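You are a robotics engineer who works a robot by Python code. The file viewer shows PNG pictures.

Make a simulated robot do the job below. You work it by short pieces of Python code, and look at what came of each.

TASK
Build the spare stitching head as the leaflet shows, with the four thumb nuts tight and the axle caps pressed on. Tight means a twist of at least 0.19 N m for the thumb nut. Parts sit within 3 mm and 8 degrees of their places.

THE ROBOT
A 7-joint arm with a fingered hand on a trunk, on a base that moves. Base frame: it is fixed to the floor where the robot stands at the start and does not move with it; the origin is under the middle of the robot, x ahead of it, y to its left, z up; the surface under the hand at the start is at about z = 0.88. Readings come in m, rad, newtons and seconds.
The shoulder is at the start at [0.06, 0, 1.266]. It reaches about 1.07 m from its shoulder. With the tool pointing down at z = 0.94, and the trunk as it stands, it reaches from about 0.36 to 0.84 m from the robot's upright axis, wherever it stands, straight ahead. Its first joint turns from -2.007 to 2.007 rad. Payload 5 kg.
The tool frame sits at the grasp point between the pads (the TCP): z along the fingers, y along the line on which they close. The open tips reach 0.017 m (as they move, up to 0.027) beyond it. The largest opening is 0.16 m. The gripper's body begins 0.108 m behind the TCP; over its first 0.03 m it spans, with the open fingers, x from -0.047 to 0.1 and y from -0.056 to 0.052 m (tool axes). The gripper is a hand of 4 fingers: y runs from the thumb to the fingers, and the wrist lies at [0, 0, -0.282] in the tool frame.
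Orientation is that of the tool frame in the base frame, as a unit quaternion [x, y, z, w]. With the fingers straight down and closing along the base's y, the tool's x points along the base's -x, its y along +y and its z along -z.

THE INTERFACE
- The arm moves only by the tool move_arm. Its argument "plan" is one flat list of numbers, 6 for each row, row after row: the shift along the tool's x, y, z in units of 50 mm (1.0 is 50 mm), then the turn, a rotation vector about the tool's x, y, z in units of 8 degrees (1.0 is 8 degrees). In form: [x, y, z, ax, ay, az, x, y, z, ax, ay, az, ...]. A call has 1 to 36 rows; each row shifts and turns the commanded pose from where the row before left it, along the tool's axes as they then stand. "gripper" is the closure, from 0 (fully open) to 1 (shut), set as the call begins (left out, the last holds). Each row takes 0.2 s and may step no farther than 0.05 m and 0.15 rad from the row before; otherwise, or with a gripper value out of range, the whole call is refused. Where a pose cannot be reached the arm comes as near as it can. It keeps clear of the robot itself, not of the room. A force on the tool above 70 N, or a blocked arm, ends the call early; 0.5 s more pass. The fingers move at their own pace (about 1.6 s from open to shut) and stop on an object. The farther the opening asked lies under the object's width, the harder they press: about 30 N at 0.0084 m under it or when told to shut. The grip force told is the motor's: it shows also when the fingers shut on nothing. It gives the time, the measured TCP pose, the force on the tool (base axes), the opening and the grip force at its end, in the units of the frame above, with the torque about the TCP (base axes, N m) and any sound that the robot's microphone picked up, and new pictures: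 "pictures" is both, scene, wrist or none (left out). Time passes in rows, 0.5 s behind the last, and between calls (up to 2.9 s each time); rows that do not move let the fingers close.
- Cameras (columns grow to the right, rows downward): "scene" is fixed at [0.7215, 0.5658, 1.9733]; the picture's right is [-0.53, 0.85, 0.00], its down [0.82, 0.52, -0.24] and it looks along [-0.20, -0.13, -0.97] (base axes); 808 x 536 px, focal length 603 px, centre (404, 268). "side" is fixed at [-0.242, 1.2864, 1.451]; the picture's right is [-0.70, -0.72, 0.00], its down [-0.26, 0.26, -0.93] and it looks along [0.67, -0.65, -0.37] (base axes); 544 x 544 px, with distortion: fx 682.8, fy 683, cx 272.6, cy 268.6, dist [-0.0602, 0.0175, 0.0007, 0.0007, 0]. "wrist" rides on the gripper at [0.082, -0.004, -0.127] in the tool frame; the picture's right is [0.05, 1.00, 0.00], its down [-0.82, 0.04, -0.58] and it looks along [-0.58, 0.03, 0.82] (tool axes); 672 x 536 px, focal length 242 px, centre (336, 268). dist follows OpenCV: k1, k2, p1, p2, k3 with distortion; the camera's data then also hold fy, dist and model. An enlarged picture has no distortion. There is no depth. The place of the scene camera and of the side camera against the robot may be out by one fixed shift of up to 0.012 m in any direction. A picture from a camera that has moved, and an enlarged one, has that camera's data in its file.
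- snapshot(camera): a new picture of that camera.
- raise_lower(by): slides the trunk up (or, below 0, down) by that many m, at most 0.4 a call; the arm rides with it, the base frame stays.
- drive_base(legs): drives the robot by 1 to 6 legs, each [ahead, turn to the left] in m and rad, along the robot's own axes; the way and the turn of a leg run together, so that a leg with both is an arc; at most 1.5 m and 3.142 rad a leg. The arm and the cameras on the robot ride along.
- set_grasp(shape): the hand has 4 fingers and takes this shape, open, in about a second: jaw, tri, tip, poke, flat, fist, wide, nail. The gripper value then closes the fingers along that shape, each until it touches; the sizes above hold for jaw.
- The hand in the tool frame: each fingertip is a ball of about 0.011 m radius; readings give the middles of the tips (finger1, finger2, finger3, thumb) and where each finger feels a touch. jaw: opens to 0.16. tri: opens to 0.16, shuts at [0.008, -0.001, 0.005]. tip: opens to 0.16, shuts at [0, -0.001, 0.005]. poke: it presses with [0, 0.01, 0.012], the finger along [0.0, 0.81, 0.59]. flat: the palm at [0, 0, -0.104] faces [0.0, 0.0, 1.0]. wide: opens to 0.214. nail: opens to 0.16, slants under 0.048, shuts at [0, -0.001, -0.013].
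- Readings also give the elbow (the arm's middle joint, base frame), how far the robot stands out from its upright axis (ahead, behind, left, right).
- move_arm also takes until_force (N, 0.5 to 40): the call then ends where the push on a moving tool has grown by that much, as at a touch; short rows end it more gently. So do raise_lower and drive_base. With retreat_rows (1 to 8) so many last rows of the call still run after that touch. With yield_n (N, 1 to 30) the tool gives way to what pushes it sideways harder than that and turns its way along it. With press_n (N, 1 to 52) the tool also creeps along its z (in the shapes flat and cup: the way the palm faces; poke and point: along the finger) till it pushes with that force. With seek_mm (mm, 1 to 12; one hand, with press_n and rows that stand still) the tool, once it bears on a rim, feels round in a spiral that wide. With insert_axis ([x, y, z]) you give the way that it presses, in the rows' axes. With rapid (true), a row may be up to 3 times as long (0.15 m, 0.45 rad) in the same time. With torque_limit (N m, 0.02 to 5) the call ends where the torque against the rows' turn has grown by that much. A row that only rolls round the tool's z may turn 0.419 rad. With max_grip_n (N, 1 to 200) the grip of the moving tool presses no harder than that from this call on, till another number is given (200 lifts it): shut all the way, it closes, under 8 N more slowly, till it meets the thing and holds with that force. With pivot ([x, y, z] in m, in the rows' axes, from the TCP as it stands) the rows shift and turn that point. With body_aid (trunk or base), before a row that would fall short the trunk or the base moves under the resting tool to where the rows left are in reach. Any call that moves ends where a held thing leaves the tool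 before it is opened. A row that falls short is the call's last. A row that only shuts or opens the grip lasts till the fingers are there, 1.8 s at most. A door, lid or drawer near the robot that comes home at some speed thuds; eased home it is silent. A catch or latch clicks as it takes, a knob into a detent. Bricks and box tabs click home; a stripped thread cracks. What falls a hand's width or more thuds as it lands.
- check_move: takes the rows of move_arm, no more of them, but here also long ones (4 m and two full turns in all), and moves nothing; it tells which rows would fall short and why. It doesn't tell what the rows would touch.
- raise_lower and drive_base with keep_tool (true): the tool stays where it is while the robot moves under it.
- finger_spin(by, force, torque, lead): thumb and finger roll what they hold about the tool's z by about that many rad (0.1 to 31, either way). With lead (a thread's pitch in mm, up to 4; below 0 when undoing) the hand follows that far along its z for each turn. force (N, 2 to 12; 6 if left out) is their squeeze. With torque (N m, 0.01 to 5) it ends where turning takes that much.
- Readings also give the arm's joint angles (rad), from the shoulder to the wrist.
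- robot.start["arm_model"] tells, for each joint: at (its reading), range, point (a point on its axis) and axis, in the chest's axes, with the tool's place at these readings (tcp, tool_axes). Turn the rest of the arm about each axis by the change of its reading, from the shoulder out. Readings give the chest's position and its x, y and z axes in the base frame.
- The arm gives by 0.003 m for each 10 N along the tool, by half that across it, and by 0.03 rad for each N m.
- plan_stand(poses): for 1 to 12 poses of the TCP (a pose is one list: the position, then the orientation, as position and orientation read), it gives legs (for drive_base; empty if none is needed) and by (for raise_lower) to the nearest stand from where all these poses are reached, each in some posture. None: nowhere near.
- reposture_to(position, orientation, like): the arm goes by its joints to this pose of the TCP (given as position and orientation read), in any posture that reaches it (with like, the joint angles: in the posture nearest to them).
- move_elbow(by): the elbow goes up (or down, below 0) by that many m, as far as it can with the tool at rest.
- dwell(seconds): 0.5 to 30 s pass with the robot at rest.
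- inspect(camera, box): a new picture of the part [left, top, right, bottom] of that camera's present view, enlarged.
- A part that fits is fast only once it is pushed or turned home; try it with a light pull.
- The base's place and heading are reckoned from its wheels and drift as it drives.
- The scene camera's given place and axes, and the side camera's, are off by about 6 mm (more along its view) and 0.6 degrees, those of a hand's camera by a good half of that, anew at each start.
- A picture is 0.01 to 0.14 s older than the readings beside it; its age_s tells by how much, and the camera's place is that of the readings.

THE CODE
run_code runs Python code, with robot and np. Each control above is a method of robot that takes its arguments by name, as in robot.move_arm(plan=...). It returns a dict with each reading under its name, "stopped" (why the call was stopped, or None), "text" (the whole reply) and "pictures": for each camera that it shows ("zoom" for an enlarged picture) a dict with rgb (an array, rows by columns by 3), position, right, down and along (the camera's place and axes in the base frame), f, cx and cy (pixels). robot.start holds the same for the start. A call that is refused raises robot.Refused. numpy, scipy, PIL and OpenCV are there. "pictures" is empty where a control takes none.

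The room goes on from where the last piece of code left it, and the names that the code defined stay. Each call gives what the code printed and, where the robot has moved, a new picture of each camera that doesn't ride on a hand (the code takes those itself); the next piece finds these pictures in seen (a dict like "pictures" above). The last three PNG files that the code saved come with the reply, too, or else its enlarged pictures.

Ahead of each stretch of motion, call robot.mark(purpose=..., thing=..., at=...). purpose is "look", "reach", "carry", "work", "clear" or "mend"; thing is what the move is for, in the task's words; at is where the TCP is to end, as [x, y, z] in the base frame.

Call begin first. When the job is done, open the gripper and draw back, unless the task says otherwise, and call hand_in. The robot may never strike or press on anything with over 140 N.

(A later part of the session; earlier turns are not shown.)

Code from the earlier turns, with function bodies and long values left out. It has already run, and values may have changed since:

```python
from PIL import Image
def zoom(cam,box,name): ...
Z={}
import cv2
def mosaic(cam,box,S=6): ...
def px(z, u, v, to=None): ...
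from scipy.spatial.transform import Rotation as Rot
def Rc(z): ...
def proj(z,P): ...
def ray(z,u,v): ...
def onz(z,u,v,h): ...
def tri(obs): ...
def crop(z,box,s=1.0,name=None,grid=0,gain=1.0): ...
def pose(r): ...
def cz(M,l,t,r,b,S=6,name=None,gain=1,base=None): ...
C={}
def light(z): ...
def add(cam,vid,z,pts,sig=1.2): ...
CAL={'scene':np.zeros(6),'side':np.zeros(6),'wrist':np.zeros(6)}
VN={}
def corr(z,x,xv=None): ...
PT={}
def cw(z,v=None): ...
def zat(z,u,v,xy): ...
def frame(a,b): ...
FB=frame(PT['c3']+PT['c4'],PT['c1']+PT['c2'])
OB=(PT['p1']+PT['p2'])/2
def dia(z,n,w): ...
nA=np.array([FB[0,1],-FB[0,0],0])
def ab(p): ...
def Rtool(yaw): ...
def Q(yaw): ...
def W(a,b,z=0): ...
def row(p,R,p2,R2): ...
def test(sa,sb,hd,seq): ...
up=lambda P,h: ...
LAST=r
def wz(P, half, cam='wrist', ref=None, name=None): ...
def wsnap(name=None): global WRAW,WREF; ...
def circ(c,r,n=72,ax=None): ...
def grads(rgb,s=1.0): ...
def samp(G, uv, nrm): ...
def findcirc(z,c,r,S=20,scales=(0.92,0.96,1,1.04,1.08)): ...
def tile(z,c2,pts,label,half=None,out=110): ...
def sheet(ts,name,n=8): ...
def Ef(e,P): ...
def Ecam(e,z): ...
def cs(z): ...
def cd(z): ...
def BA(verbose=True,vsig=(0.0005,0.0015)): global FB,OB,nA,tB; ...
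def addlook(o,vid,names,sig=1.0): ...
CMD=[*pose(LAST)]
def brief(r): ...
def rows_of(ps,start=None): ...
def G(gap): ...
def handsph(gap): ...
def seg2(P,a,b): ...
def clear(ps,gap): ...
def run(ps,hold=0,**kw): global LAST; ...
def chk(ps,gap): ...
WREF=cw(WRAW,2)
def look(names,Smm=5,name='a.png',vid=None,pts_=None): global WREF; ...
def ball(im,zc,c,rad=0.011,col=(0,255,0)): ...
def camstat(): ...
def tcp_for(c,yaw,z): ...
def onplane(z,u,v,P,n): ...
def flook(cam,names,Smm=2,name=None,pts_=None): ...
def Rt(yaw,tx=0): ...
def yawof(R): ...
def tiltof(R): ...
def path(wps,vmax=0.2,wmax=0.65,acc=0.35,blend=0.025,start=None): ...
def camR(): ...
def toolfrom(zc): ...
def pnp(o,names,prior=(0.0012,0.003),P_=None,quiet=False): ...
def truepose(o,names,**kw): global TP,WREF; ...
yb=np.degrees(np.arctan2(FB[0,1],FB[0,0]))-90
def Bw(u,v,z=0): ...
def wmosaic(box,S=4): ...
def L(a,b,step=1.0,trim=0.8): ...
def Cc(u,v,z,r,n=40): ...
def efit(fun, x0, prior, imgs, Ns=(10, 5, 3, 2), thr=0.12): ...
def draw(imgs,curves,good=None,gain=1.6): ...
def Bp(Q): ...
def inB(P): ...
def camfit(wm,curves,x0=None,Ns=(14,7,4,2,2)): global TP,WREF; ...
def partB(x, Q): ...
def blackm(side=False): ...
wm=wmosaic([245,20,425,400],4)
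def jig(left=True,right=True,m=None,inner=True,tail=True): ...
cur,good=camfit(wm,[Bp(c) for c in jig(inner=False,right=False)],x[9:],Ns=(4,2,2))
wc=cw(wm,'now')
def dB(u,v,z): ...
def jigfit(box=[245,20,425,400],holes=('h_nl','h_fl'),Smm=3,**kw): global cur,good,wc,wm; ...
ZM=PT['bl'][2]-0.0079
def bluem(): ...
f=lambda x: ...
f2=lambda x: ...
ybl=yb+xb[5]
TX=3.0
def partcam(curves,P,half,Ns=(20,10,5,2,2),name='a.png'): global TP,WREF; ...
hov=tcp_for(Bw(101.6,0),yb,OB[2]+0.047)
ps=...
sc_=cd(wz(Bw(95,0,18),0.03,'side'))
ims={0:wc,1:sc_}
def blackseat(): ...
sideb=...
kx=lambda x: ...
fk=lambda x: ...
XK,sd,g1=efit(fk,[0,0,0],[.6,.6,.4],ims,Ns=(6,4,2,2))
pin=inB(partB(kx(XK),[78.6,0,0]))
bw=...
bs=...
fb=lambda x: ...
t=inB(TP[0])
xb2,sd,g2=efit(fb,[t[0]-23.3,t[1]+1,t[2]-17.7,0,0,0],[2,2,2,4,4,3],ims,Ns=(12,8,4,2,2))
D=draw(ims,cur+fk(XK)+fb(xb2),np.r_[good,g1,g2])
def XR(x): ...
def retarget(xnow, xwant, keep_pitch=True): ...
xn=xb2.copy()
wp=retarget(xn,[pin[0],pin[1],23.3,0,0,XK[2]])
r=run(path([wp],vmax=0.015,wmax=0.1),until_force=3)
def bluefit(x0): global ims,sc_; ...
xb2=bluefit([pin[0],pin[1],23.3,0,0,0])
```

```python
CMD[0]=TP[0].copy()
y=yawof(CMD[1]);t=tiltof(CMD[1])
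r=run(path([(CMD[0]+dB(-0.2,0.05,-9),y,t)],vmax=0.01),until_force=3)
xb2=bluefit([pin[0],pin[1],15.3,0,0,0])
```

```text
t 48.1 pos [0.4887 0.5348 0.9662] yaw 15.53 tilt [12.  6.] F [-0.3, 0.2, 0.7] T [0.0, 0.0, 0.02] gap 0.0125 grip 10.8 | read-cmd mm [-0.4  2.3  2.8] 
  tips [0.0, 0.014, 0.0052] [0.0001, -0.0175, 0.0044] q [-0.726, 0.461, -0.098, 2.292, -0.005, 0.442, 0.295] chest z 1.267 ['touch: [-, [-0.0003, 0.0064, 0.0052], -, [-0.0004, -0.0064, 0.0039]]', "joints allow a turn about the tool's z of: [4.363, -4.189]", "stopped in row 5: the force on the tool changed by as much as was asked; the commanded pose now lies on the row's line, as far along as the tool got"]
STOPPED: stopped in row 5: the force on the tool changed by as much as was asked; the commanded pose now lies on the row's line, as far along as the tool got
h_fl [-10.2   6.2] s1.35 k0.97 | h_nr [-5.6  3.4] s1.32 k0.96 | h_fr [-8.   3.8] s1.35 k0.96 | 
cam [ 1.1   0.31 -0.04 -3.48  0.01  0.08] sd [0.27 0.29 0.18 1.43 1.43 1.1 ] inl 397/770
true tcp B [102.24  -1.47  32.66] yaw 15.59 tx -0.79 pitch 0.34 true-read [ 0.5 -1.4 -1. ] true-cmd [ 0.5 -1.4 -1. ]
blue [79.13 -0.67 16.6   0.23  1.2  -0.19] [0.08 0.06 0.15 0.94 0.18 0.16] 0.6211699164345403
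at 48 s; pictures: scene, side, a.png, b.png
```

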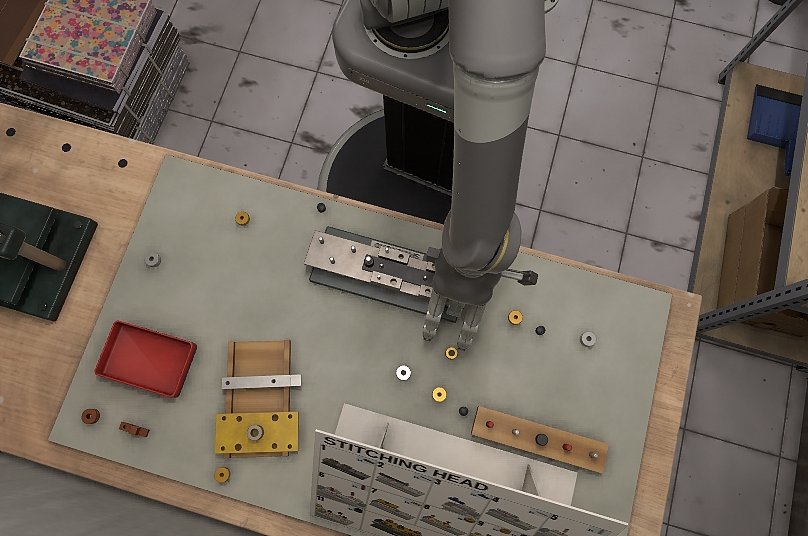

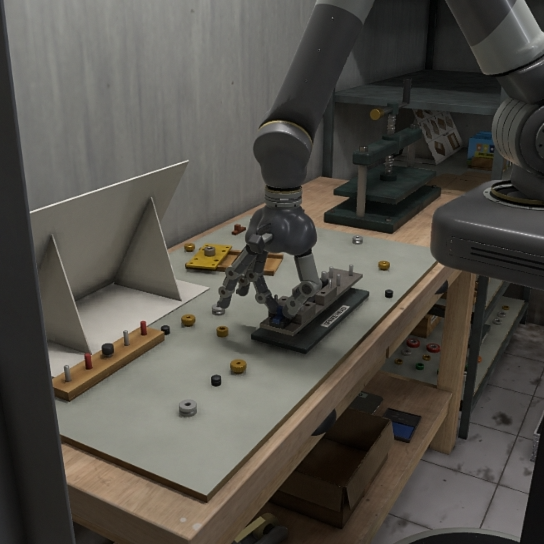

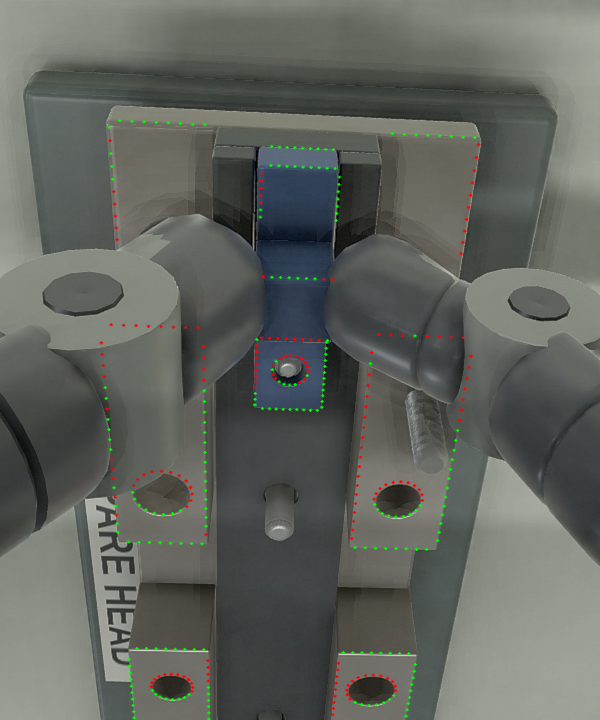

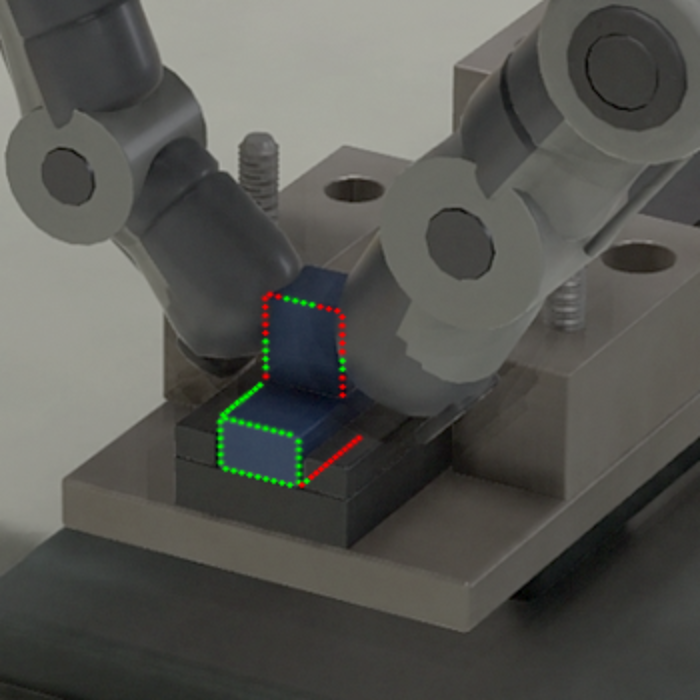

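```python
robot.mark(purpose='clear',thing='blue piece',at=[float(x) for x in TP[0]+[0,0,0.04]])
CMD[0]=TP[0].copy()
r=run([],hold=1,gripper=G(0.030))
zs=wz(Bw(95,0,18),0.03,'side',name='c.png')
f=flook('scene',['gh1','gh2','y4','y5'],Smm=3)
db=(f['y4'][4]+f['y5'][4])/2
for n in['gh1','gh2']: PT[n+'_']=onz(cs(f[n][0]),*(f[n][1]-db),PT[n][2])
Fg=frame(PT['gh1_'],PT['gh2_']);Og=(PT['gh1_']+PT['gh2_'])/2;yg=np.degrees(np.arctan2(Fg[0,1],Fg[0,0]))-90
gg=Og+Fg[0]*0.017;TX=-5;print(gg,yg,Fg@(PT['boss']-gg))
gpos=tcp_for(gg,yg,0.9163)+Rtool(yg)[:,1]*(-0.0004)
robot.mark(purpose='reach',thing='grey bar',at=[float(x) for x in gpos])
hov=gpos+[0,0,0.03]
ps=path([(CMD[0]+[0,0,0.05],yb,-1),(np.r_[hov[:2],0.995],yg,TX),(hov,yg,TX)],blend=0.015);chk(ps,0.03)
r=run(ps)
pp={'gh1':PT['gh1_'],'gh2':PT['gh2_']}
o=look(['gh1','gh2','y1','y2','y3','y4','y7','y8'],Smm=3,pts_=pp);camstat()
truepose(o,['y3','y4','y7','y8'])
for n in['gh1','gh2']: print(n,Fg@(onz(cw(o[n][0],'now'),*o[n][1],pp[n][2])-pp[n])*1000)
```

```text
t 49.6 pos [0.4887 0.5349 0.9659] yaw 15.53 tilt [12.  6.] F [-0.1, 1.0, -0.6] T [-0.02, -0.01, -0.04] gap 0.0293 grip 0.1 | read-cmd mm [-0.5  1.5  0.7] 
  tips [0.0, 0.0245, 0.0054] [-0.0005, -0.0283, 0.0043] q [-0.726, 0.461, -0.098, 2.292, -0.005, 0.44, 0.293] chest z 1.267 ['mean force: [0.28, -0.16, 0.49]', "joints allow a turn about the tool's z of: [4.363, -4.189]"]
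gh1 [0.8 7.4] s1.67 k0.98 | gh2 [0.8 4.4] s1.83 k0.99 | y4 [0.6 0.4] s1.50 k1.02 | y5 [0.4 0.4] s1.48 k1.01 | 
[0.8058 0.3203 0.9144] 33.611317183619875 [-0.0064 -0.0852  0.009 ]
rows 15 leaflet clearance 0.031 every row is in reach
t 53.0 pos [0.8066 0.3223 0.9452] yaw 33.91 tilt [72. 54.] F [-0.1, -0.5, -0.3] T [-0.02, 0.01, -0.01] gap 0.0296 grip 0.0 | read-cmd mm [ 0.   1.5 -1.1] 
  tips [0.0, 0.0245, 0.0054] [-0.0005, -0.0283, 0.0043] q [0.054, 0.803, 0.0, 1.655, -0.098, 0.707, -0.759] chest z 1.267 ["joints allow a turn about the tool's z of: [4.887, -2.793]"]
gh1 [0.6 5. ] s0.51 k1.01 | gh2 [-1.6  5.4] s0.95 k0.99 | y1 [0.6 4.2] s0.70 k0.97 | y2 [-13.   -7.8] s0.42 k1.02 | y3 [1.4 4.4] s0.99 k1.01 | y4 [0.8 3.8] s1.08 k1.00 | y7 [2.6 4. ] s1.00 k0.98 | y8 [2.6 3.6] s1.15 k0.99 | 
pnp [ 0.15 -0.54  0.47 -0.76  0.9  -0.37] res [-0.2 -0.1  0.4  0.1 -0.2 -0.   0.  -0. ]
true tcp [0.8059 0.3211 0.9453] yaw 33.86 tx -5.14 pitch 0.43 true-read [-0.7 -1.2  0.1] true-cmd [-0.7  0.2 -1. ]
gh1 [ 0.0398 -0.061   0.    ]
gh2 [-0.0628  0.146   0.    ]
at 53 s; pictures: scene, side, c.png, a.png
```

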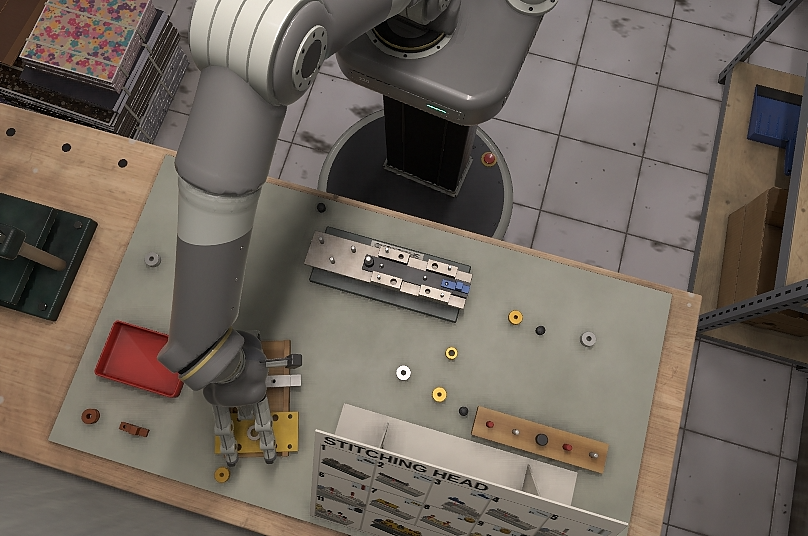

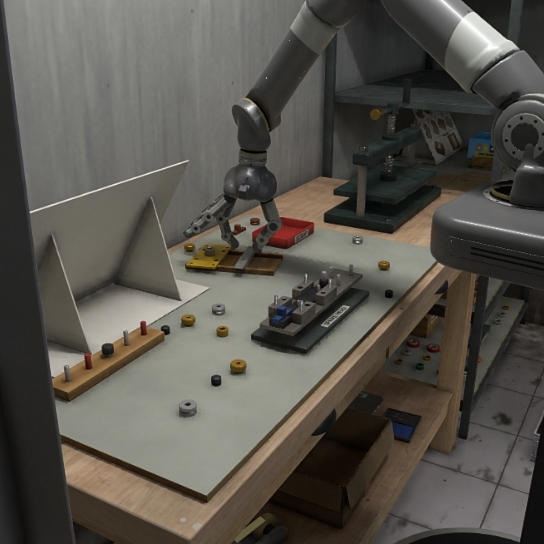

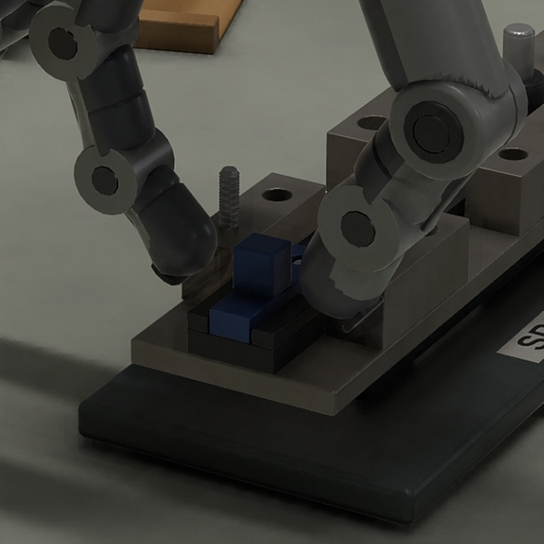

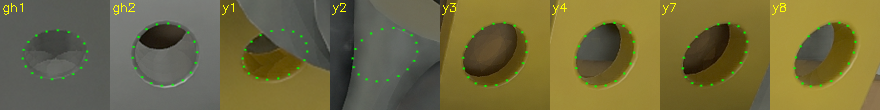

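```python
CMD[0]=TP[0].copy();gpos=gpos+Fg[0]*0.0003
yg2=yg-0.2
r=run(path([(gpos+[0,0,0.015],yg2,TX),(gpos,yg2,TX)],vmax=0.025,blend=0.004),until_force=3)
if not r['stopped']:
    r=run([],hold=1,gripper=G(0.010),max_grip_n=22);print(r['fingertips'])
wsnap();zt=wz(gg,0.04,name='a.png');zs=wz(gg+Rtool(yg)[:,1]*0.03,0.07,'side',name='b.png')
```

```text
t 54.8 pos [0.8062 0.3229 0.9177] yaw 34.01 tilt [70. 55.] F [0.5, -0.1, -0.2] T [-0.02, -0.04, -0.03] gap 0.0296 grip 0.2 | read-cmd mm [-0.2  1.8  1.4] 
  tips [0.0, 0.0245, 0.0054] [-0.0005, -0.0283, 0.0043] q [0.058, 0.857, 0.005, 1.644, -0.084, 0.656, -0.747] chest z 1.267 ["joints allow a turn about the tool's z of: [4.712, -2.793]"]
t 56.1 pos [0.8061 0.3228 0.9159] yaw 33.92 tilt [71. 57.] F [0.0, -1.0, 0.1] T [0.0, 0.02, 0.03] gap 0.0167 grip 21.9 | read-cmd mm [-0.3  1.7 -0.4] 
  tips [-0.0003, 0.0178, 0.0057] [-0.0005, -0.0191, 0.0031] q [0.058, 0.859, 0.005, 1.644, -0.084, 0.654, -0.745] chest z 1.2669 ['mean force: [0.1, 0.05, -0.04]', 'touch: [-, [0.0003, 0.0104, 0.0056], -, [0.0005, -0.0088, 0.0044]]', "joints allow a turn about the tool's z of: [4.712, -2.793]"]
[[0.0298, 0.111, -0.0027], [-0.0003, 0.0178, 0.0057], [-0.0303, 0.1119, -0.004], [-0.0005, -0.0191, 0.0031]]
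at 56 s; pictures: scene, side, a.png, b.png
```

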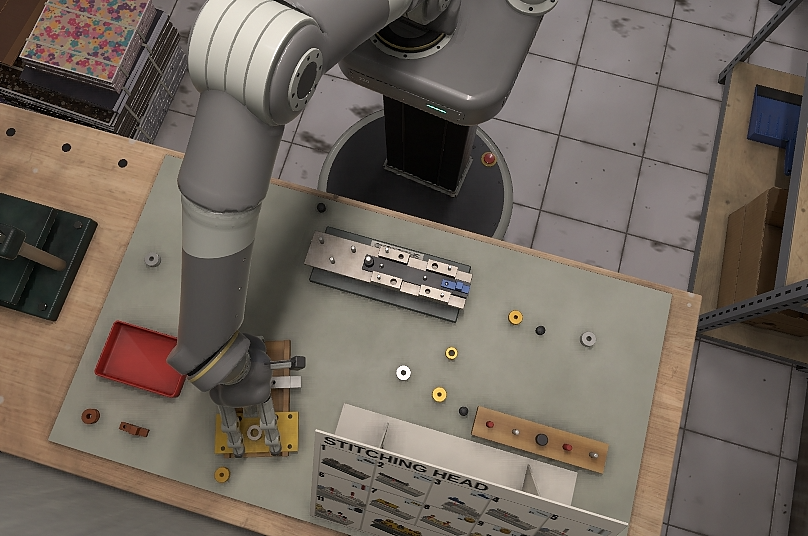

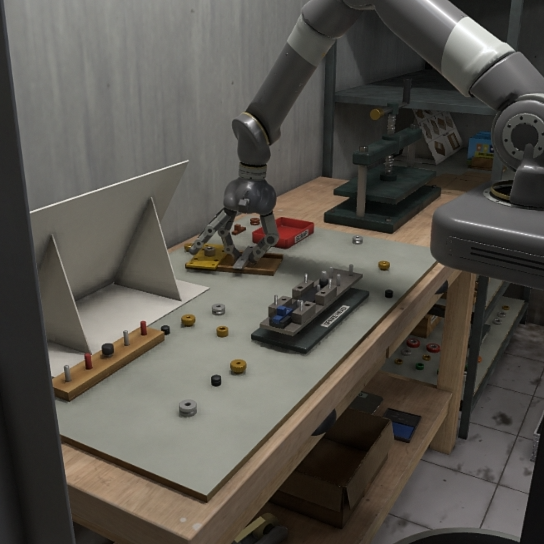

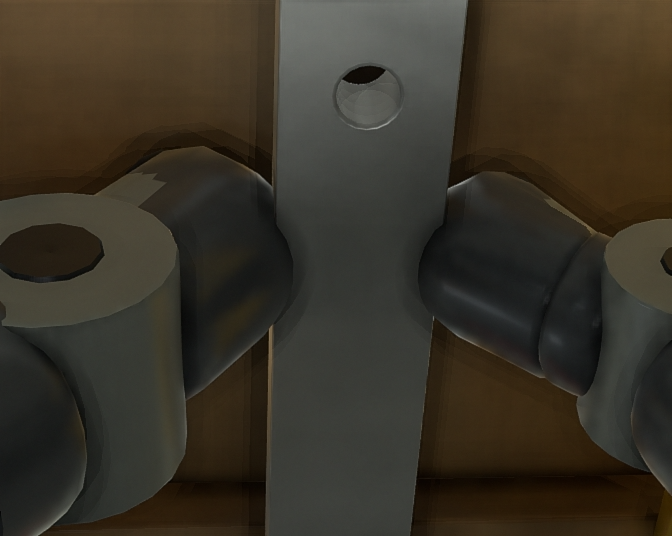

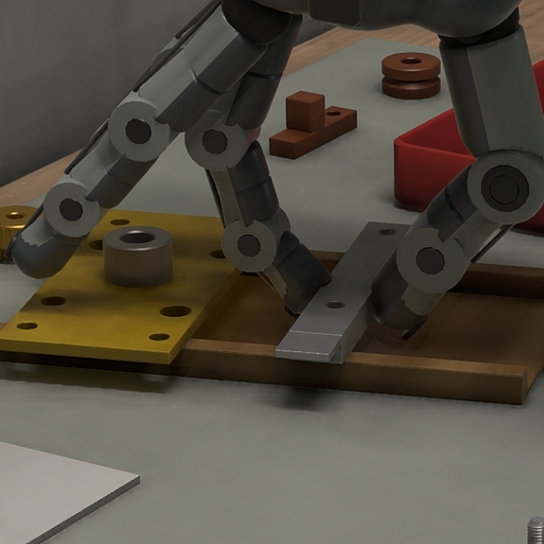

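```python
robot.mark(purpose='carry',thing='grey bar',at=[float(x) for x in Bw(17.3,0,23)])
hov=np.r_[Bw(17.3,0.5)[:2],OB[2]+0.040]
ps=path([(CMD[0]+[0,0,0.06],yg2,TX),(np.r_[(hov[:2]+CMD[0][:2])/2,1.005],25,TX),(np.r_[hov[:2],1.008],yb+0.2,TX),(hov,yb+0.2,TX)],vmax=0.17,blend=0.015);chk(ps,0.02)
r=run(ps)
gw=[L((-49,9.75,0),(0,9.75,0)),L((-49,-9.75,0),(0,-9.75,0)),L((32,9.75,0),(87.1,9.75,0)),L((32,-9.75,0),(87.1,-9.75,0)),L((87.1,-9.7,0),(87.1,9.7,0),.7),L((-49.1,-9.7,0),(-49.1,9.7,0),.7),Cc(-39.65,0,0,3.75),Cc(39.65,0,0,3.75)]
gs=[L((32,-9.75,0),(87.1,-9.75,0)),L((45,9.75,0),(87.1,9.75,0)),L((87.1,-9.7,0),(87.1,9.7,0),.7),L((87.1,-9.7,-2.9),(87.1,9.7,-2.9),.7),Cc(39.65,0,0,3.75),L((68.3,9.75,-10.7),(45,9.75,-10.7)),L((-49,-9.75,0),(0,-9.75,0))]
def pfit(cw_,cs_,x0,Pside,half,prior=(2,2,2,2,2,2),Ns=(12,8,4,2,2),rows=(0,1000),**kw):
    global sc_,ims
    jigfit(**kw)
    sc_=cd(wz(Pside,half,'side'));ims={0:wc,1:sc_}
    f=lambda x:[(0,proj(wc,partB(x,c))) for c in cw_]+[(1,proj(sc_,partB(x,c))) for c in cs_]
    x0=x0() if callable(x0) else x0
    x,sd,g2=efit(f,x0,prior,ims,Ns=Ns);print('PART',x.round(2),sd.round(2),'inl %.2f'%g2.mean())
    D=draw(ims,cur+f(x),np.r_[good,g2]);Image.fromarray(D[0][rows[0]:rows[1]]).save('a.png');Image.fromarray(D[1]).save('b.png');return x
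xg=pfit(gw,gs,lambda:np.r_[inB(TP[0])+[-17.3,-0.5,-2],0,0,0],Bw(45,0,30),0.045,rows=(200,1400),inner=True,right=False)
```

```text
rows 15 leaflet clearance 0.047 every row is in reach
t 59.6 pos [0.5093 0.4514 0.9743] yaw 15.62 tilt [81. 24.] F [1.0, 0.4, -2.0] T [0.01, 0.03, 0.01] gap 0.0166 grip 22.0 | read-cmd mm [-0.2  0.5  1.7] 
  tips [-0.0003, 0.0178, 0.0057] [-0.0005, -0.0191, 0.0031] q [-0.548, 0.365, -0.11, 2.45, -0.002, 0.284, 0.173] chest z 1.267 ['touch: [-, [-0.0004, 0.0113, 0.0056], -, [0.0003, -0.0092, 0.0031]]', "joints allow a turn about the tool's z of: [4.189, -4.189]"]
h_nl [-15.6   7.6] s1.04 k1.02 | h_fl [-14.   7.] s0.58 k0.98 | 
cam [ 1.57  0.25  0.18 -4.18  1.08 -2.79] sd [0.27 0.11 0.06 0.51 1.47 1.15] inl 410/546
true tcp B [16.99 -0.38 40.61] yaw 15.51 tx -4.90 pitch 0.56 true-read [ 1.1 -0.6 -1.1] true-cmd [ 0.9 -0.1  0.6]
PART [-0.66 -0.89 37.89 -1.02 -1.19 -0.46] [0.05 0.05 0.08 0.49 0.06 0.05] inl 0.64
at 60 s; pictures: scene, side, a.png, b.png
```

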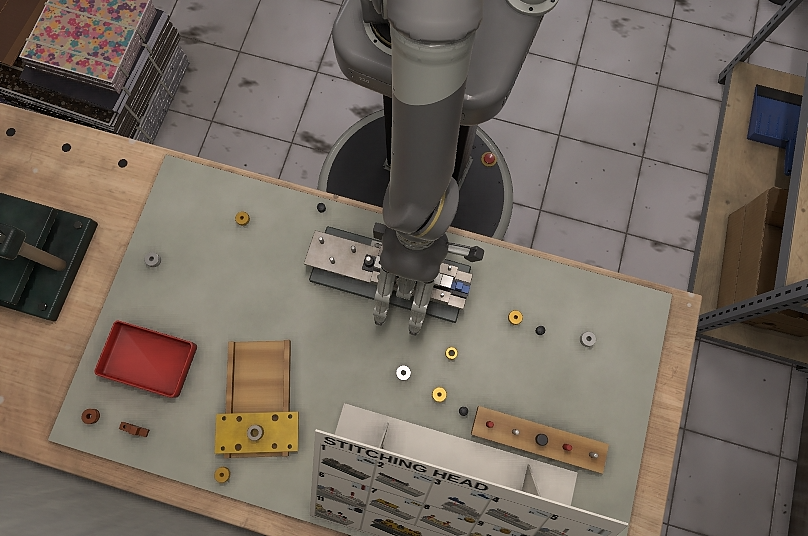

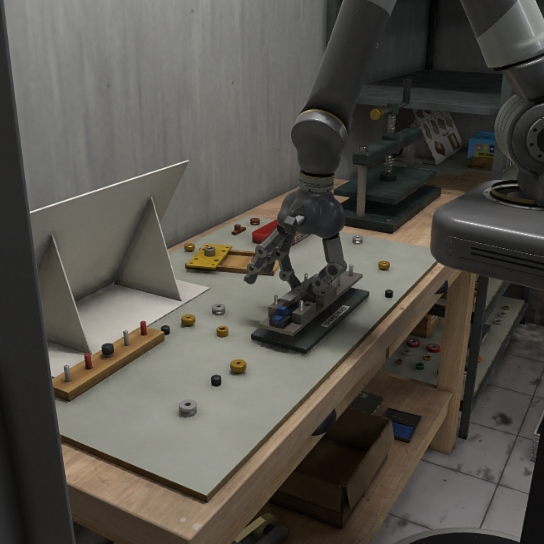

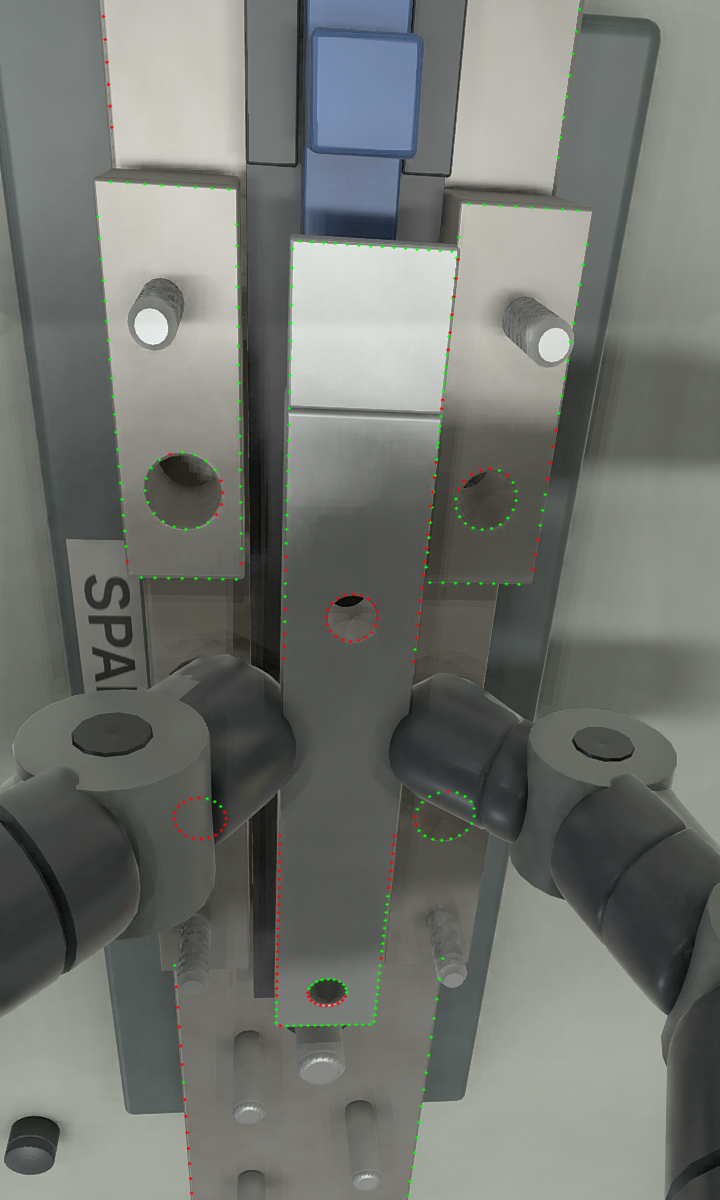

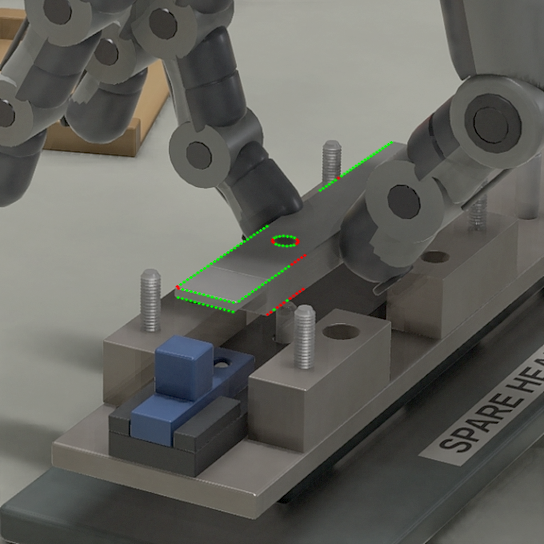

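```python
xn=xg.copy();xn[3]=0;xn[4]=0
wp=retarget(xn,[-0.2,0.1,31.6,0,0,0]);print(inB(wp[0]),wp[1:])
r=run(path([wp],vmax=0.015,wmax=0.1),until_force=3)
xg=pfit(gw,gs,[0,0,31.6,0,-1.2,0],Bw(45,0,25),0.045,rows=(500,1400),inner=True,right=False)
```

```text
[17.4383  0.7501 34.3211] (np.float64(15.834631108678451), np.float64(-5.000000000000001))
t 60.7 pos [0.5079 0.4515 0.9683] yaw 15.89 tilt [80. 30.] F [0.2, -0.1, -2.4] T [0.03, -0.01, 0.0] gap 0.0166 grip 21.5 | read-cmd mm [-1.3  0.5  1.4] 
  tips [-0.0003, 0.0178, 0.0057] [-0.0005, -0.0191, 0.0031] q [-0.538, 0.382, -0.099, 2.452, 0.007, 0.262, 0.169] chest z 1.267 ['touch: [-, [-0.0004, 0.0107, 0.0055], -, [-0.0005, -0.0085, 0.0038]]', "joints allow a turn about the tool's z of: [4.189, -4.189]"]
h_nl [-4.8  9.8] s0.99 k1.02 | h_fl [-6.2 11.2] s0.54 k0.97 | 
cam [ 0.53  0.41 -0.14 -6.26  0.35 -0.44] sd [0.26 0.11 0.06 0.51 1.48 1.13] inl 362/546
true tcp B [17.25  1.05 34.19] yaw 15.98 tx -4.74 pitch 0.59 true-read [ 1.1 -0.8 -1.6] true-cmd [-0.2 -0.3 -0.1]
PART [-0.4   0.4  31.53 -0.78 -1.25  0.03] [0.05 0.05 0.07 0.47 0.06 0.05] inl 0.65
at 61 s; pictures: scene, side, a.png, b.png
```

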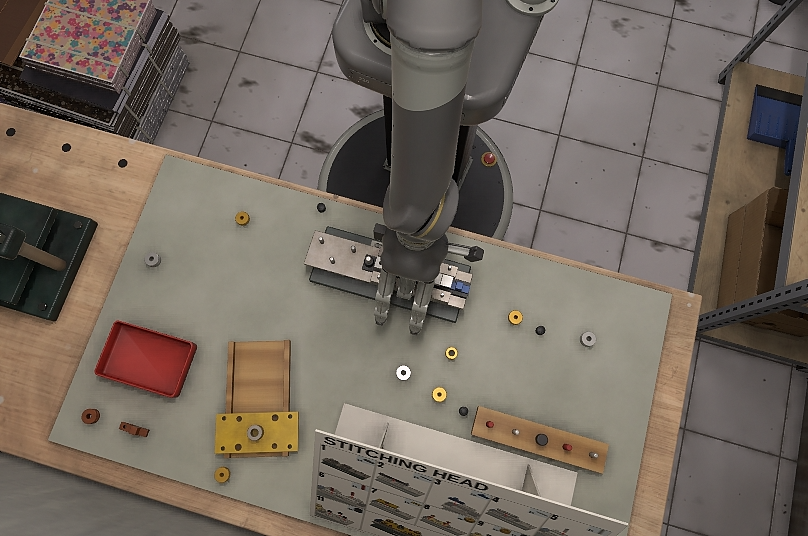

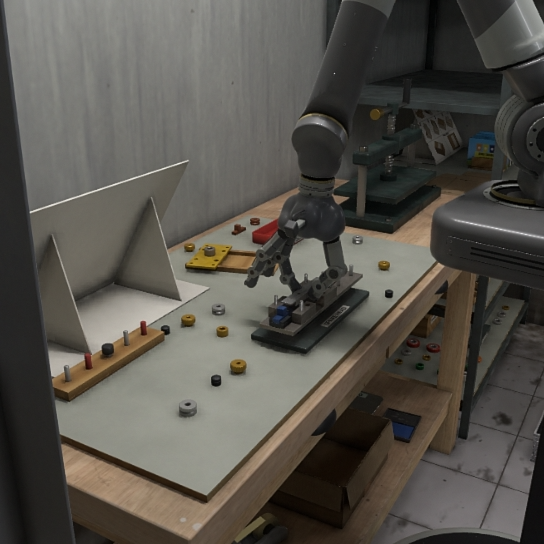

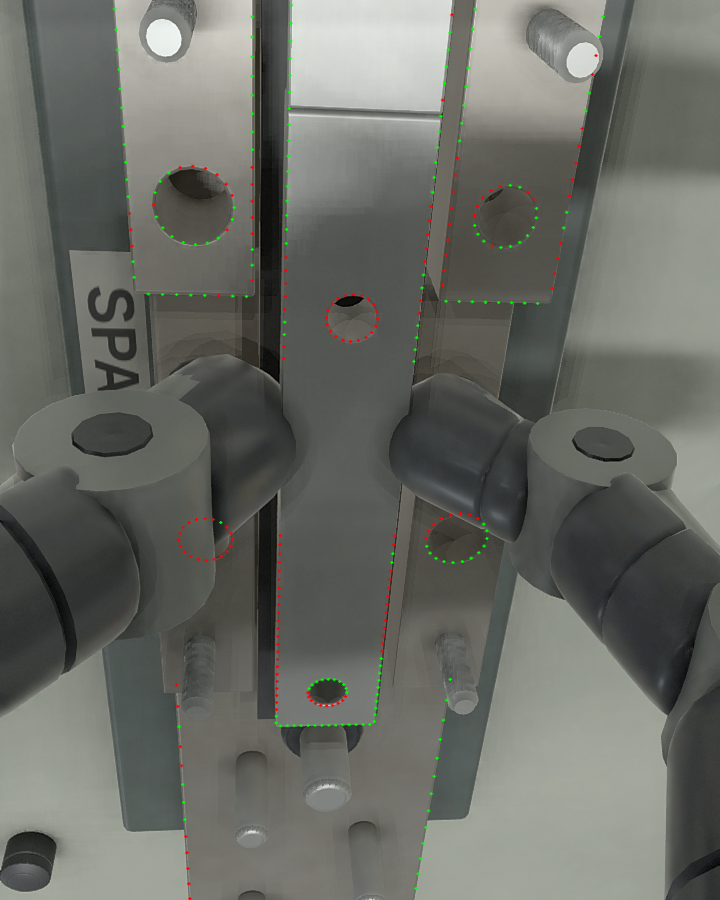

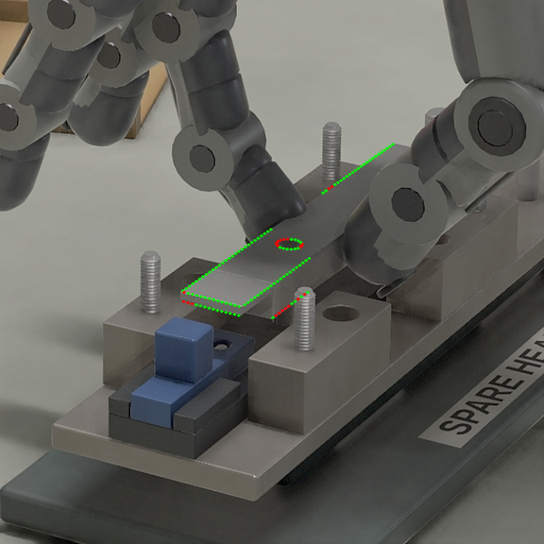

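```python
CMD[0]=TP[0].copy();y=yawof(CMD[1]);t=tiltof(CMD[1])
p=CMD[0]+dB(0.25,-0.3,0)
r=run(path([(p+[0,0,-0.001],y,t),(p+[0,0,-0.0108],y,t)],vmax=0.01,blend=0.0005),until_force=3)
wsnap();zt=wz(Bw(30,0,20),0.05,name='a.png');zs=wz(Bw(45,0,20),0.045,'side',name='b.png')
```

```text
t 62.2 pos [0.5085 0.4514 0.9568] yaw 15.89 tilt [80. 30.] F [-0.9, -0.5, -1.6] T [0.01, -0.01, -0.03] gap 0.0166 grip 21.8 | read-cmd mm [-0.7  0.4  0.9] 
  tips [-0.0003, 0.0178, 0.0057] [-0.0005, -0.0191, 0.0031] q [-0.531, 0.415, -0.091, 2.449, 0.021, 0.229, 0.175] chest z 1.267 ['touch: [-, [-0.0002, 0.0108, 0.0054], -, [0.0002, -0.0087, 0.0037]]', "joints allow a turn about the tool's z of: [4.189, -4.189]"]
at 62 s; pictures: scene, side, a.png, b.png
```

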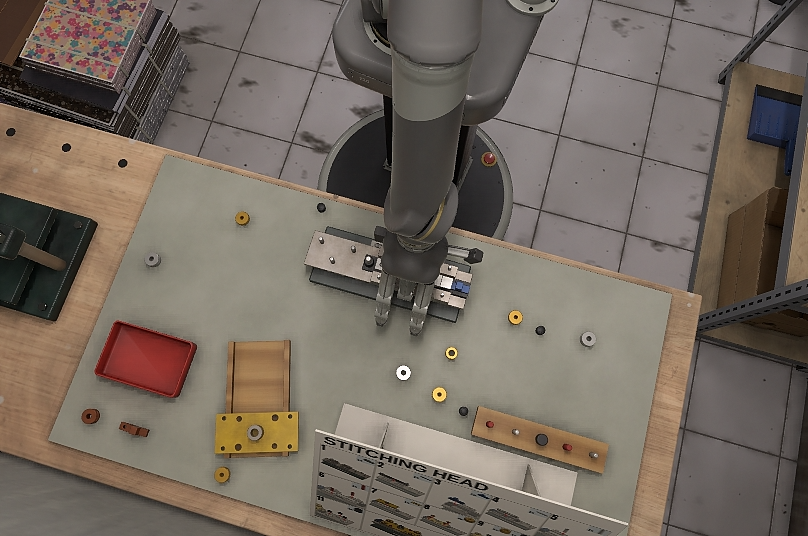

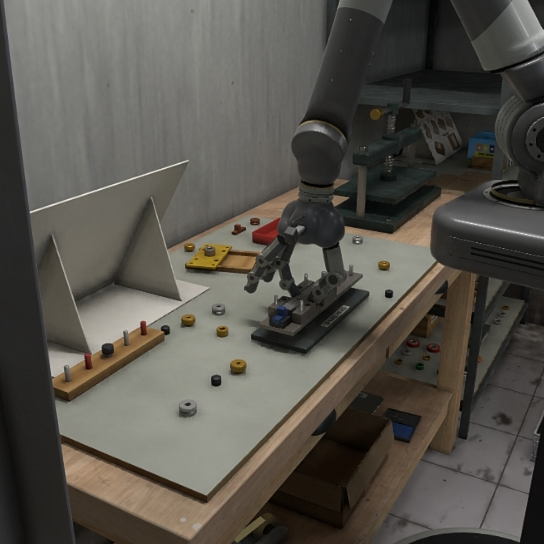

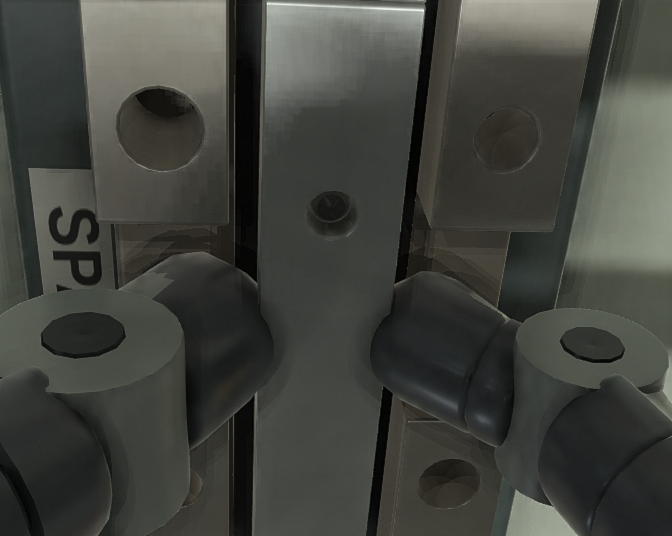

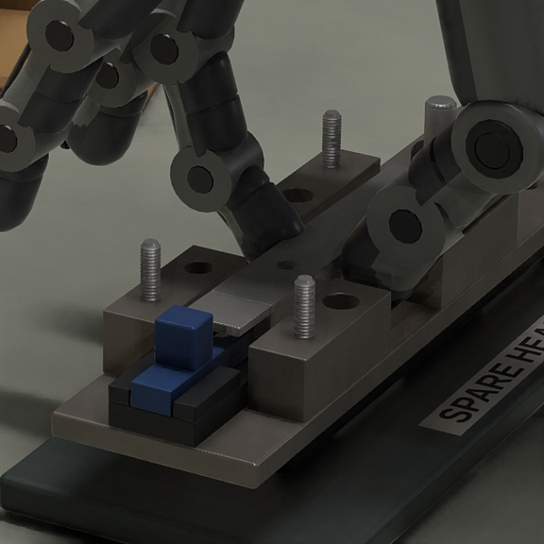

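```python
robot.mark(purpose='clear',thing='grey bar',at=[float(x) for x in CMD[0]+[0,0,0.045]])
r=run([],hold=1,gripper=G(0.028))
zs=wz(Bw(45,0,20),0.045,'side',name='a.png')
def cyl(z,top,d,r,t0,t1,rims=(),n=14,skip=()):
    # silhouette lines of a cylinder between t0..t1 mm below 'top' along unit d (down); rims: (t,r,part)
    Cp=np.array(z['position']);out=[]
    m=top+d*(t0+t1)/2000;v=m-Cp;v=v-d*(v@d);D=np.linalg.norm(v);v/=D;s=np.cross(d,v);k=r/1000/D
    if t1>t0:
        for sg in(1,-1):
            o=(sg*s*np.sqrt(1-k*k)-v*k)*r/1000;out.append(top+o+d*np.linspace(t0,t1,n)[:,None]/1000)
    for t,rr,part in rims:
        a={'near':np.linspace(0.56*np.pi,1.44*np.pi,20),'far':np.linspace(-0.44*np.pi,0.44*np.pi,20),'all':np.linspace(0,2*np.pi,40,endpoint=False),'nearm':np.linspace(0.7*np.pi,1.3*np.pi,14),'farm':np.linspace(-0.3*np.pi,0.3*np.pi,14)}[part]
        out.append(top+d*t/1000+rr/1000*(np.cos(a)[:,None]*v+np.sin(a)[:,None]*s))
    return [proj(z,c) for c in out]
def axis(ax,ay): d=np.array([np.radians(ax),np.radians(ay),-1.])@FB;return d/np.linalg.norm(d)
sp=cd(Z['spins']);m=cs(C['sm'])
pc=tri([(m,1119,895),(sp,80,399)]);print('rack corner',pc,zat(sp,82,421,pc[0]),zat(sp,83,429,pc[0]),ZM)
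ZR=pc[0][2]
ts=[]
PIN={}
for n,r0 in dict(steel1=4.0,steel2=4.0,red1=5.0,red2=5.0).items():
    za=cs(wz(PT[n],0.005,'scene'));zb2=cd(wz(PT[n]-[0,0,0.01],0.005,'side'));t=inB(PT[n])
    f=lambda x:[(0,c) for c in cyl(za,Bp(x[:3]),axis(x[3],x[4]),x[5],0,0,[(0.8,x[5],'far')])]+[(1,c) for c in cyl(zb2,Bp(x[:3]),axis(x[3],x[4]),x[5],2,19,[(0.1,x[5]-0.9,'farm')],20)]
    x,sd,g=efit(f,[*t,0,0,r0],[.5,.5,.5,2,2,.5],{0:za,1:zb2},Ns=(4,2,2));print(n,x.round(2),g.mean(),(x[:3]-t).round(1));PIN[n]=x
    D=draw({0:za,1:zb2},f(x),g);c=proj(zb2,PT[n]-[0,0,0.01]).astype(int);ts.append(cv2.resize(D[1][c[1]-70:c[1]+70,c[0]-50:c[0]+50],None,fx=2,fy=2))
Image.fromarray(np.hstack(ts)).save('b.png')
```

```text
t 63.8 pos [0.5086 0.4515 0.9567] yaw 16.04 tilt [80. 27.] F [-0.3, -1.0, -0.2] T [-0.02, -0.01, 0.0] gap 0.0276 grip 0.0 | read-cmd mm [-0.6  0.5  0.8] 
  tips [0.0003, 0.0239, 0.0057] [-0.0002, -0.026, 0.0044] q [-0.531, 0.415, -0.091, 2.449, 0.021, 0.227, 0.175] chest z 1.267 ['mean force: [-0.02, 0.13, -0.93]', "joints allow a turn about the tool's z of: [4.189, -4.189]"]
rack corner (array([0.5831, 0.8879, 0.9073]), [0.13, 0.13]) 0.8961298834784456 0.8920037002130943 0.8908739276188901
steel1 [ 259.5  -210.35    1.      0.     -0.36    3.92] 0.8108108108108109 [-0.  -0.5  0.1]
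steel2 [ 394.72 -210.36    1.06   -0.19   -0.2     3.95] 0.8108108108108109 [ 0.1 -0.5  0.3]
red1 [ 214.95 -210.     -0.8    -0.08    0.25    4.95] 0.972972972972973 [0.4 0.1 0.2]
red2 [ 349.9  -210.13   -0.75   -0.07   -0.04    4.94] 1.0 [ 0.2 -0.   0.4]
at 64 s; pictures: scene, side, a.png, b.png
```

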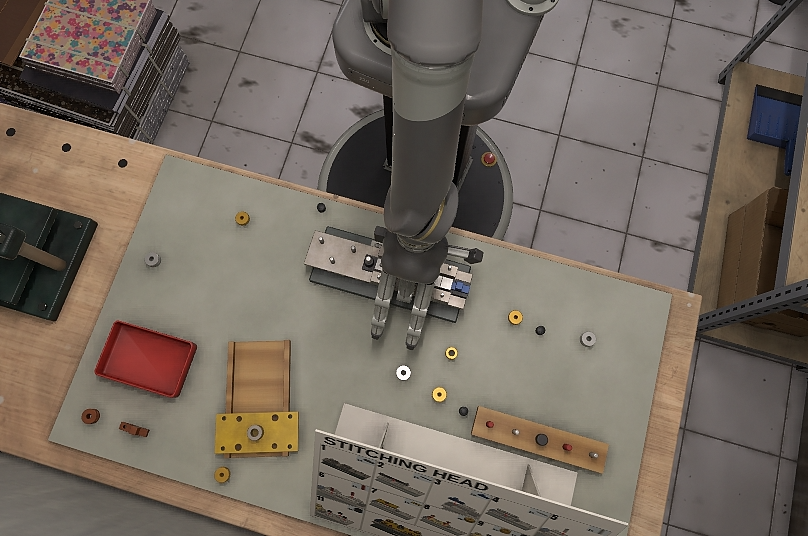

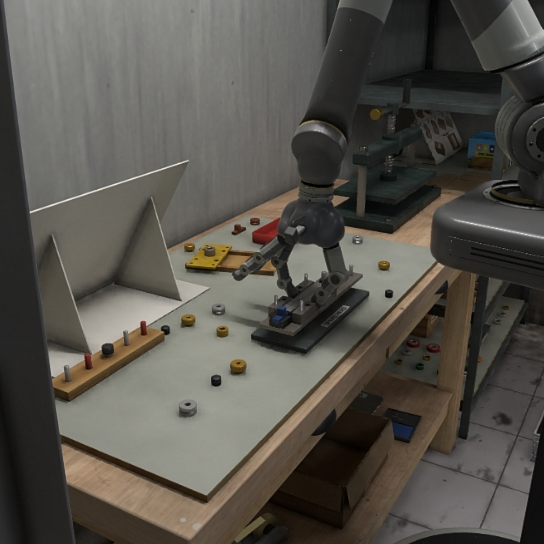

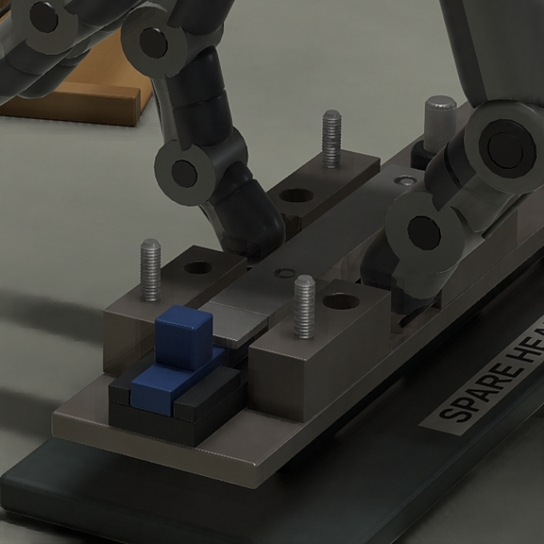

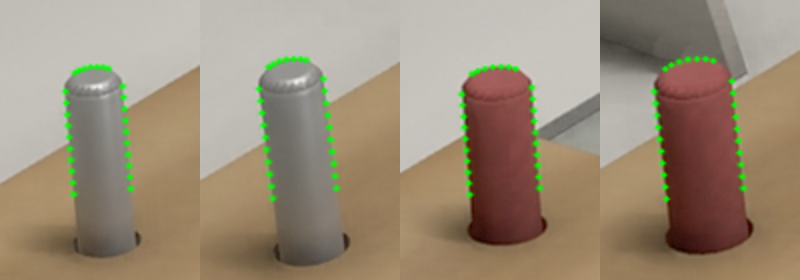

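```python
def pin_hover(n,yaw,gap,TX=-2.5,lift=0.045,dz=0.0005):
    global gpos
    top=Bp(PIN[n][:3]);gpos=tcp_for(top,yaw,top[2]-dz)
    hov=gpos+[0,0,0.026];y0=yawof(CMD[1])
    up=np.r_[CMD[0][:2],max(CMD[0][2]+lift,0.0)]
    ps=path([(up,y0,tiltof(CMD[1])),(np.r_[(hov-nA*0.02)[:2],0.985],yaw,TX),(hov,yaw,TX)],wmax=0.72,blend=0.015);chk(ps,0.025)
    print('grasp clearance',clear([(gpos,Rt(yaw,TX))],gap))
    return ps
ps=pin_hover('steel1',yb+90,0.019,lift=0.052)
robot.mark(purpose='reach',thing='steel pin',at=[float(x) for x in gpos])
if clear(ps,0.025)>0.012: r=run(ps)
wsnap('b.png');camstat()
zt=wz(Bp(PIN['steel1'][:3])-[0,0,0.01],0.06,name='a.png')
```

```text
rows 18 leaflet clearance 0.020 every row is in reach
grasp clearance 0.03005084622758184
t 67.8 pos [0.6483 0.7418 0.9603] yaw -254.71 tilt [-14.  43.] F [-0.5, -0.4, 0.3] T [0.04, -0.01, -0.02] gap 0.0279 grip 0.1 | read-cmd mm [-0.9  0.6  1.3] 
  tips [0.0003, 0.0239, 0.0057] [-0.0002, -0.026, 0.0044] q [-0.508, 0.929, 0.258, 1.384, -0.483, 0.976, -1.147] chest z 1.2675 ["joints allow a turn about the tool's z of: [5.411, -2.094]"]
at 68 s; pictures: scene, side, b.png, a.png
```

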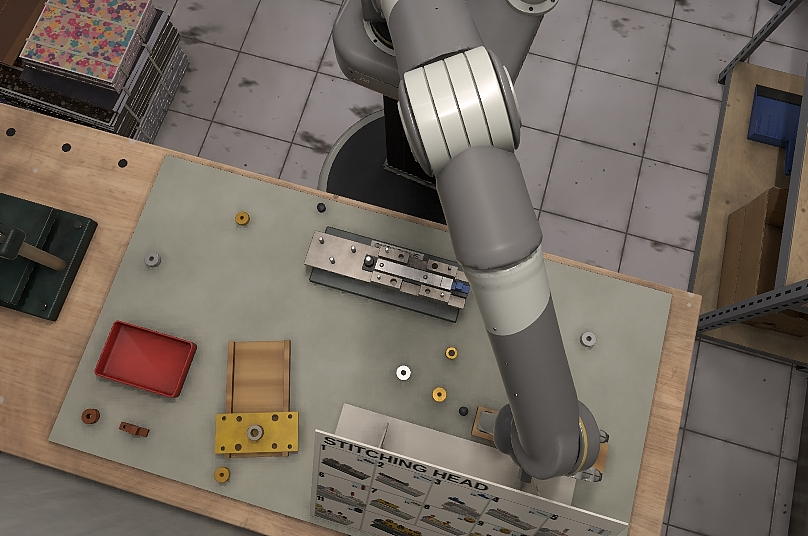

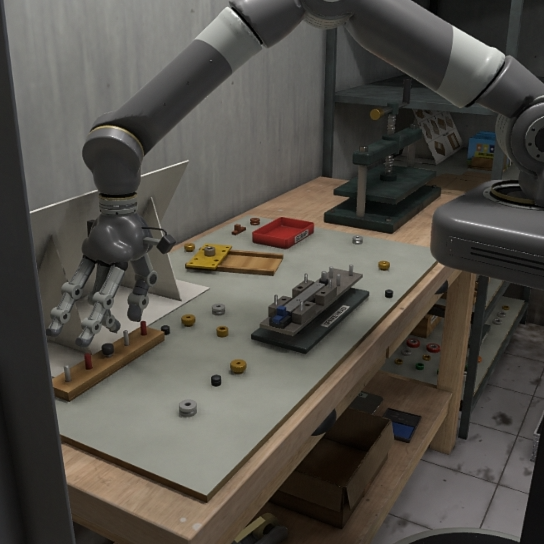

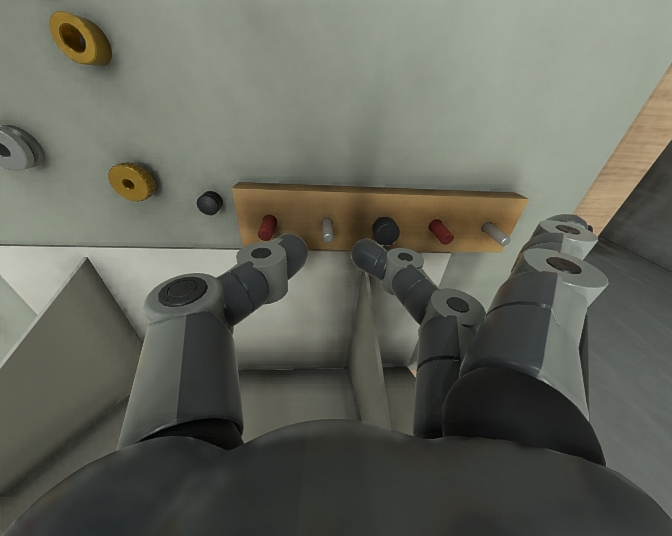

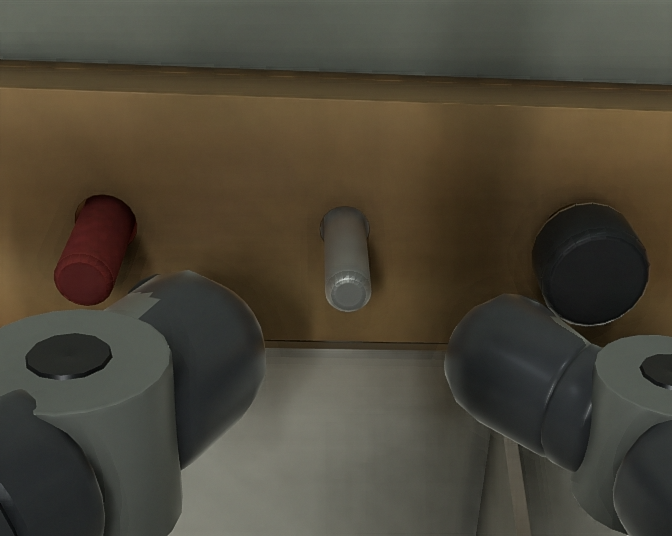

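```python
def rackcam(names,name=None):
    global TP,WREF,wm
    wsnap();P=np.array([Bp(PIN[n][:3]) for n in names]);uv=proj(WREF,P)
    wm=wmosaic([int(max(0,uv[:,0].min()-40)),int(uv[:,1].min()-60),int(min(672,uv[:,0].max()+40)),int(uv[:,1].max()+40)],4)
    def f(x):
        z=corr(wm,CAL['wrist'],x);o=[]
        for n in names:
            q=PIN[n];o+=[(0,c) for c in cyl(z,Bp(q[:3]),axis(q[3],q[4]),q[5]+0.03,2,24,[(1.0,q[5],'far'),((q[2]-inB(np.r_[0,0,ZR])[2]),q[5]+0.8,'near')])]
        return o
    x,sd,g=efit(f,np.zeros(6),[.001]*3+[.002]*3,{0:wm},Ns=(14,8,4,2,2));VN['now']=x;WREF=cw(WRAW,'now');TP=toolfrom(WREF)
    print('cam',(x*1000).round(2),'inl %.2f'%g.mean(),'true tcp',TP[0],'yaw %.2f tx %.2f'%(yawof(TP[1]),tiltof(TP[1])),'true-cmd',((TP[0]-CMD[0])*1000).round(1),'true-read',((TP[0]-pose(LAST)[0])*1000).round(1))
    if name: Image.fromarray(draw({0:wm},f(x),g)[0]).save(name)
rackcam(['red1','steel1','red2','steel2'],'a.png')
```

```text
cam [-1.43  0.41 -0.55  0.25  0.53 -1.43] inl 0.64 true tcp [0.6489 0.7406 0.96  ] yaw -254.81 tx -2.60 true-cmd [-0.3 -0.7  1. ] true-read [ 0.6 -1.2 -0.3]
at 68 s; pictures: a.png
```

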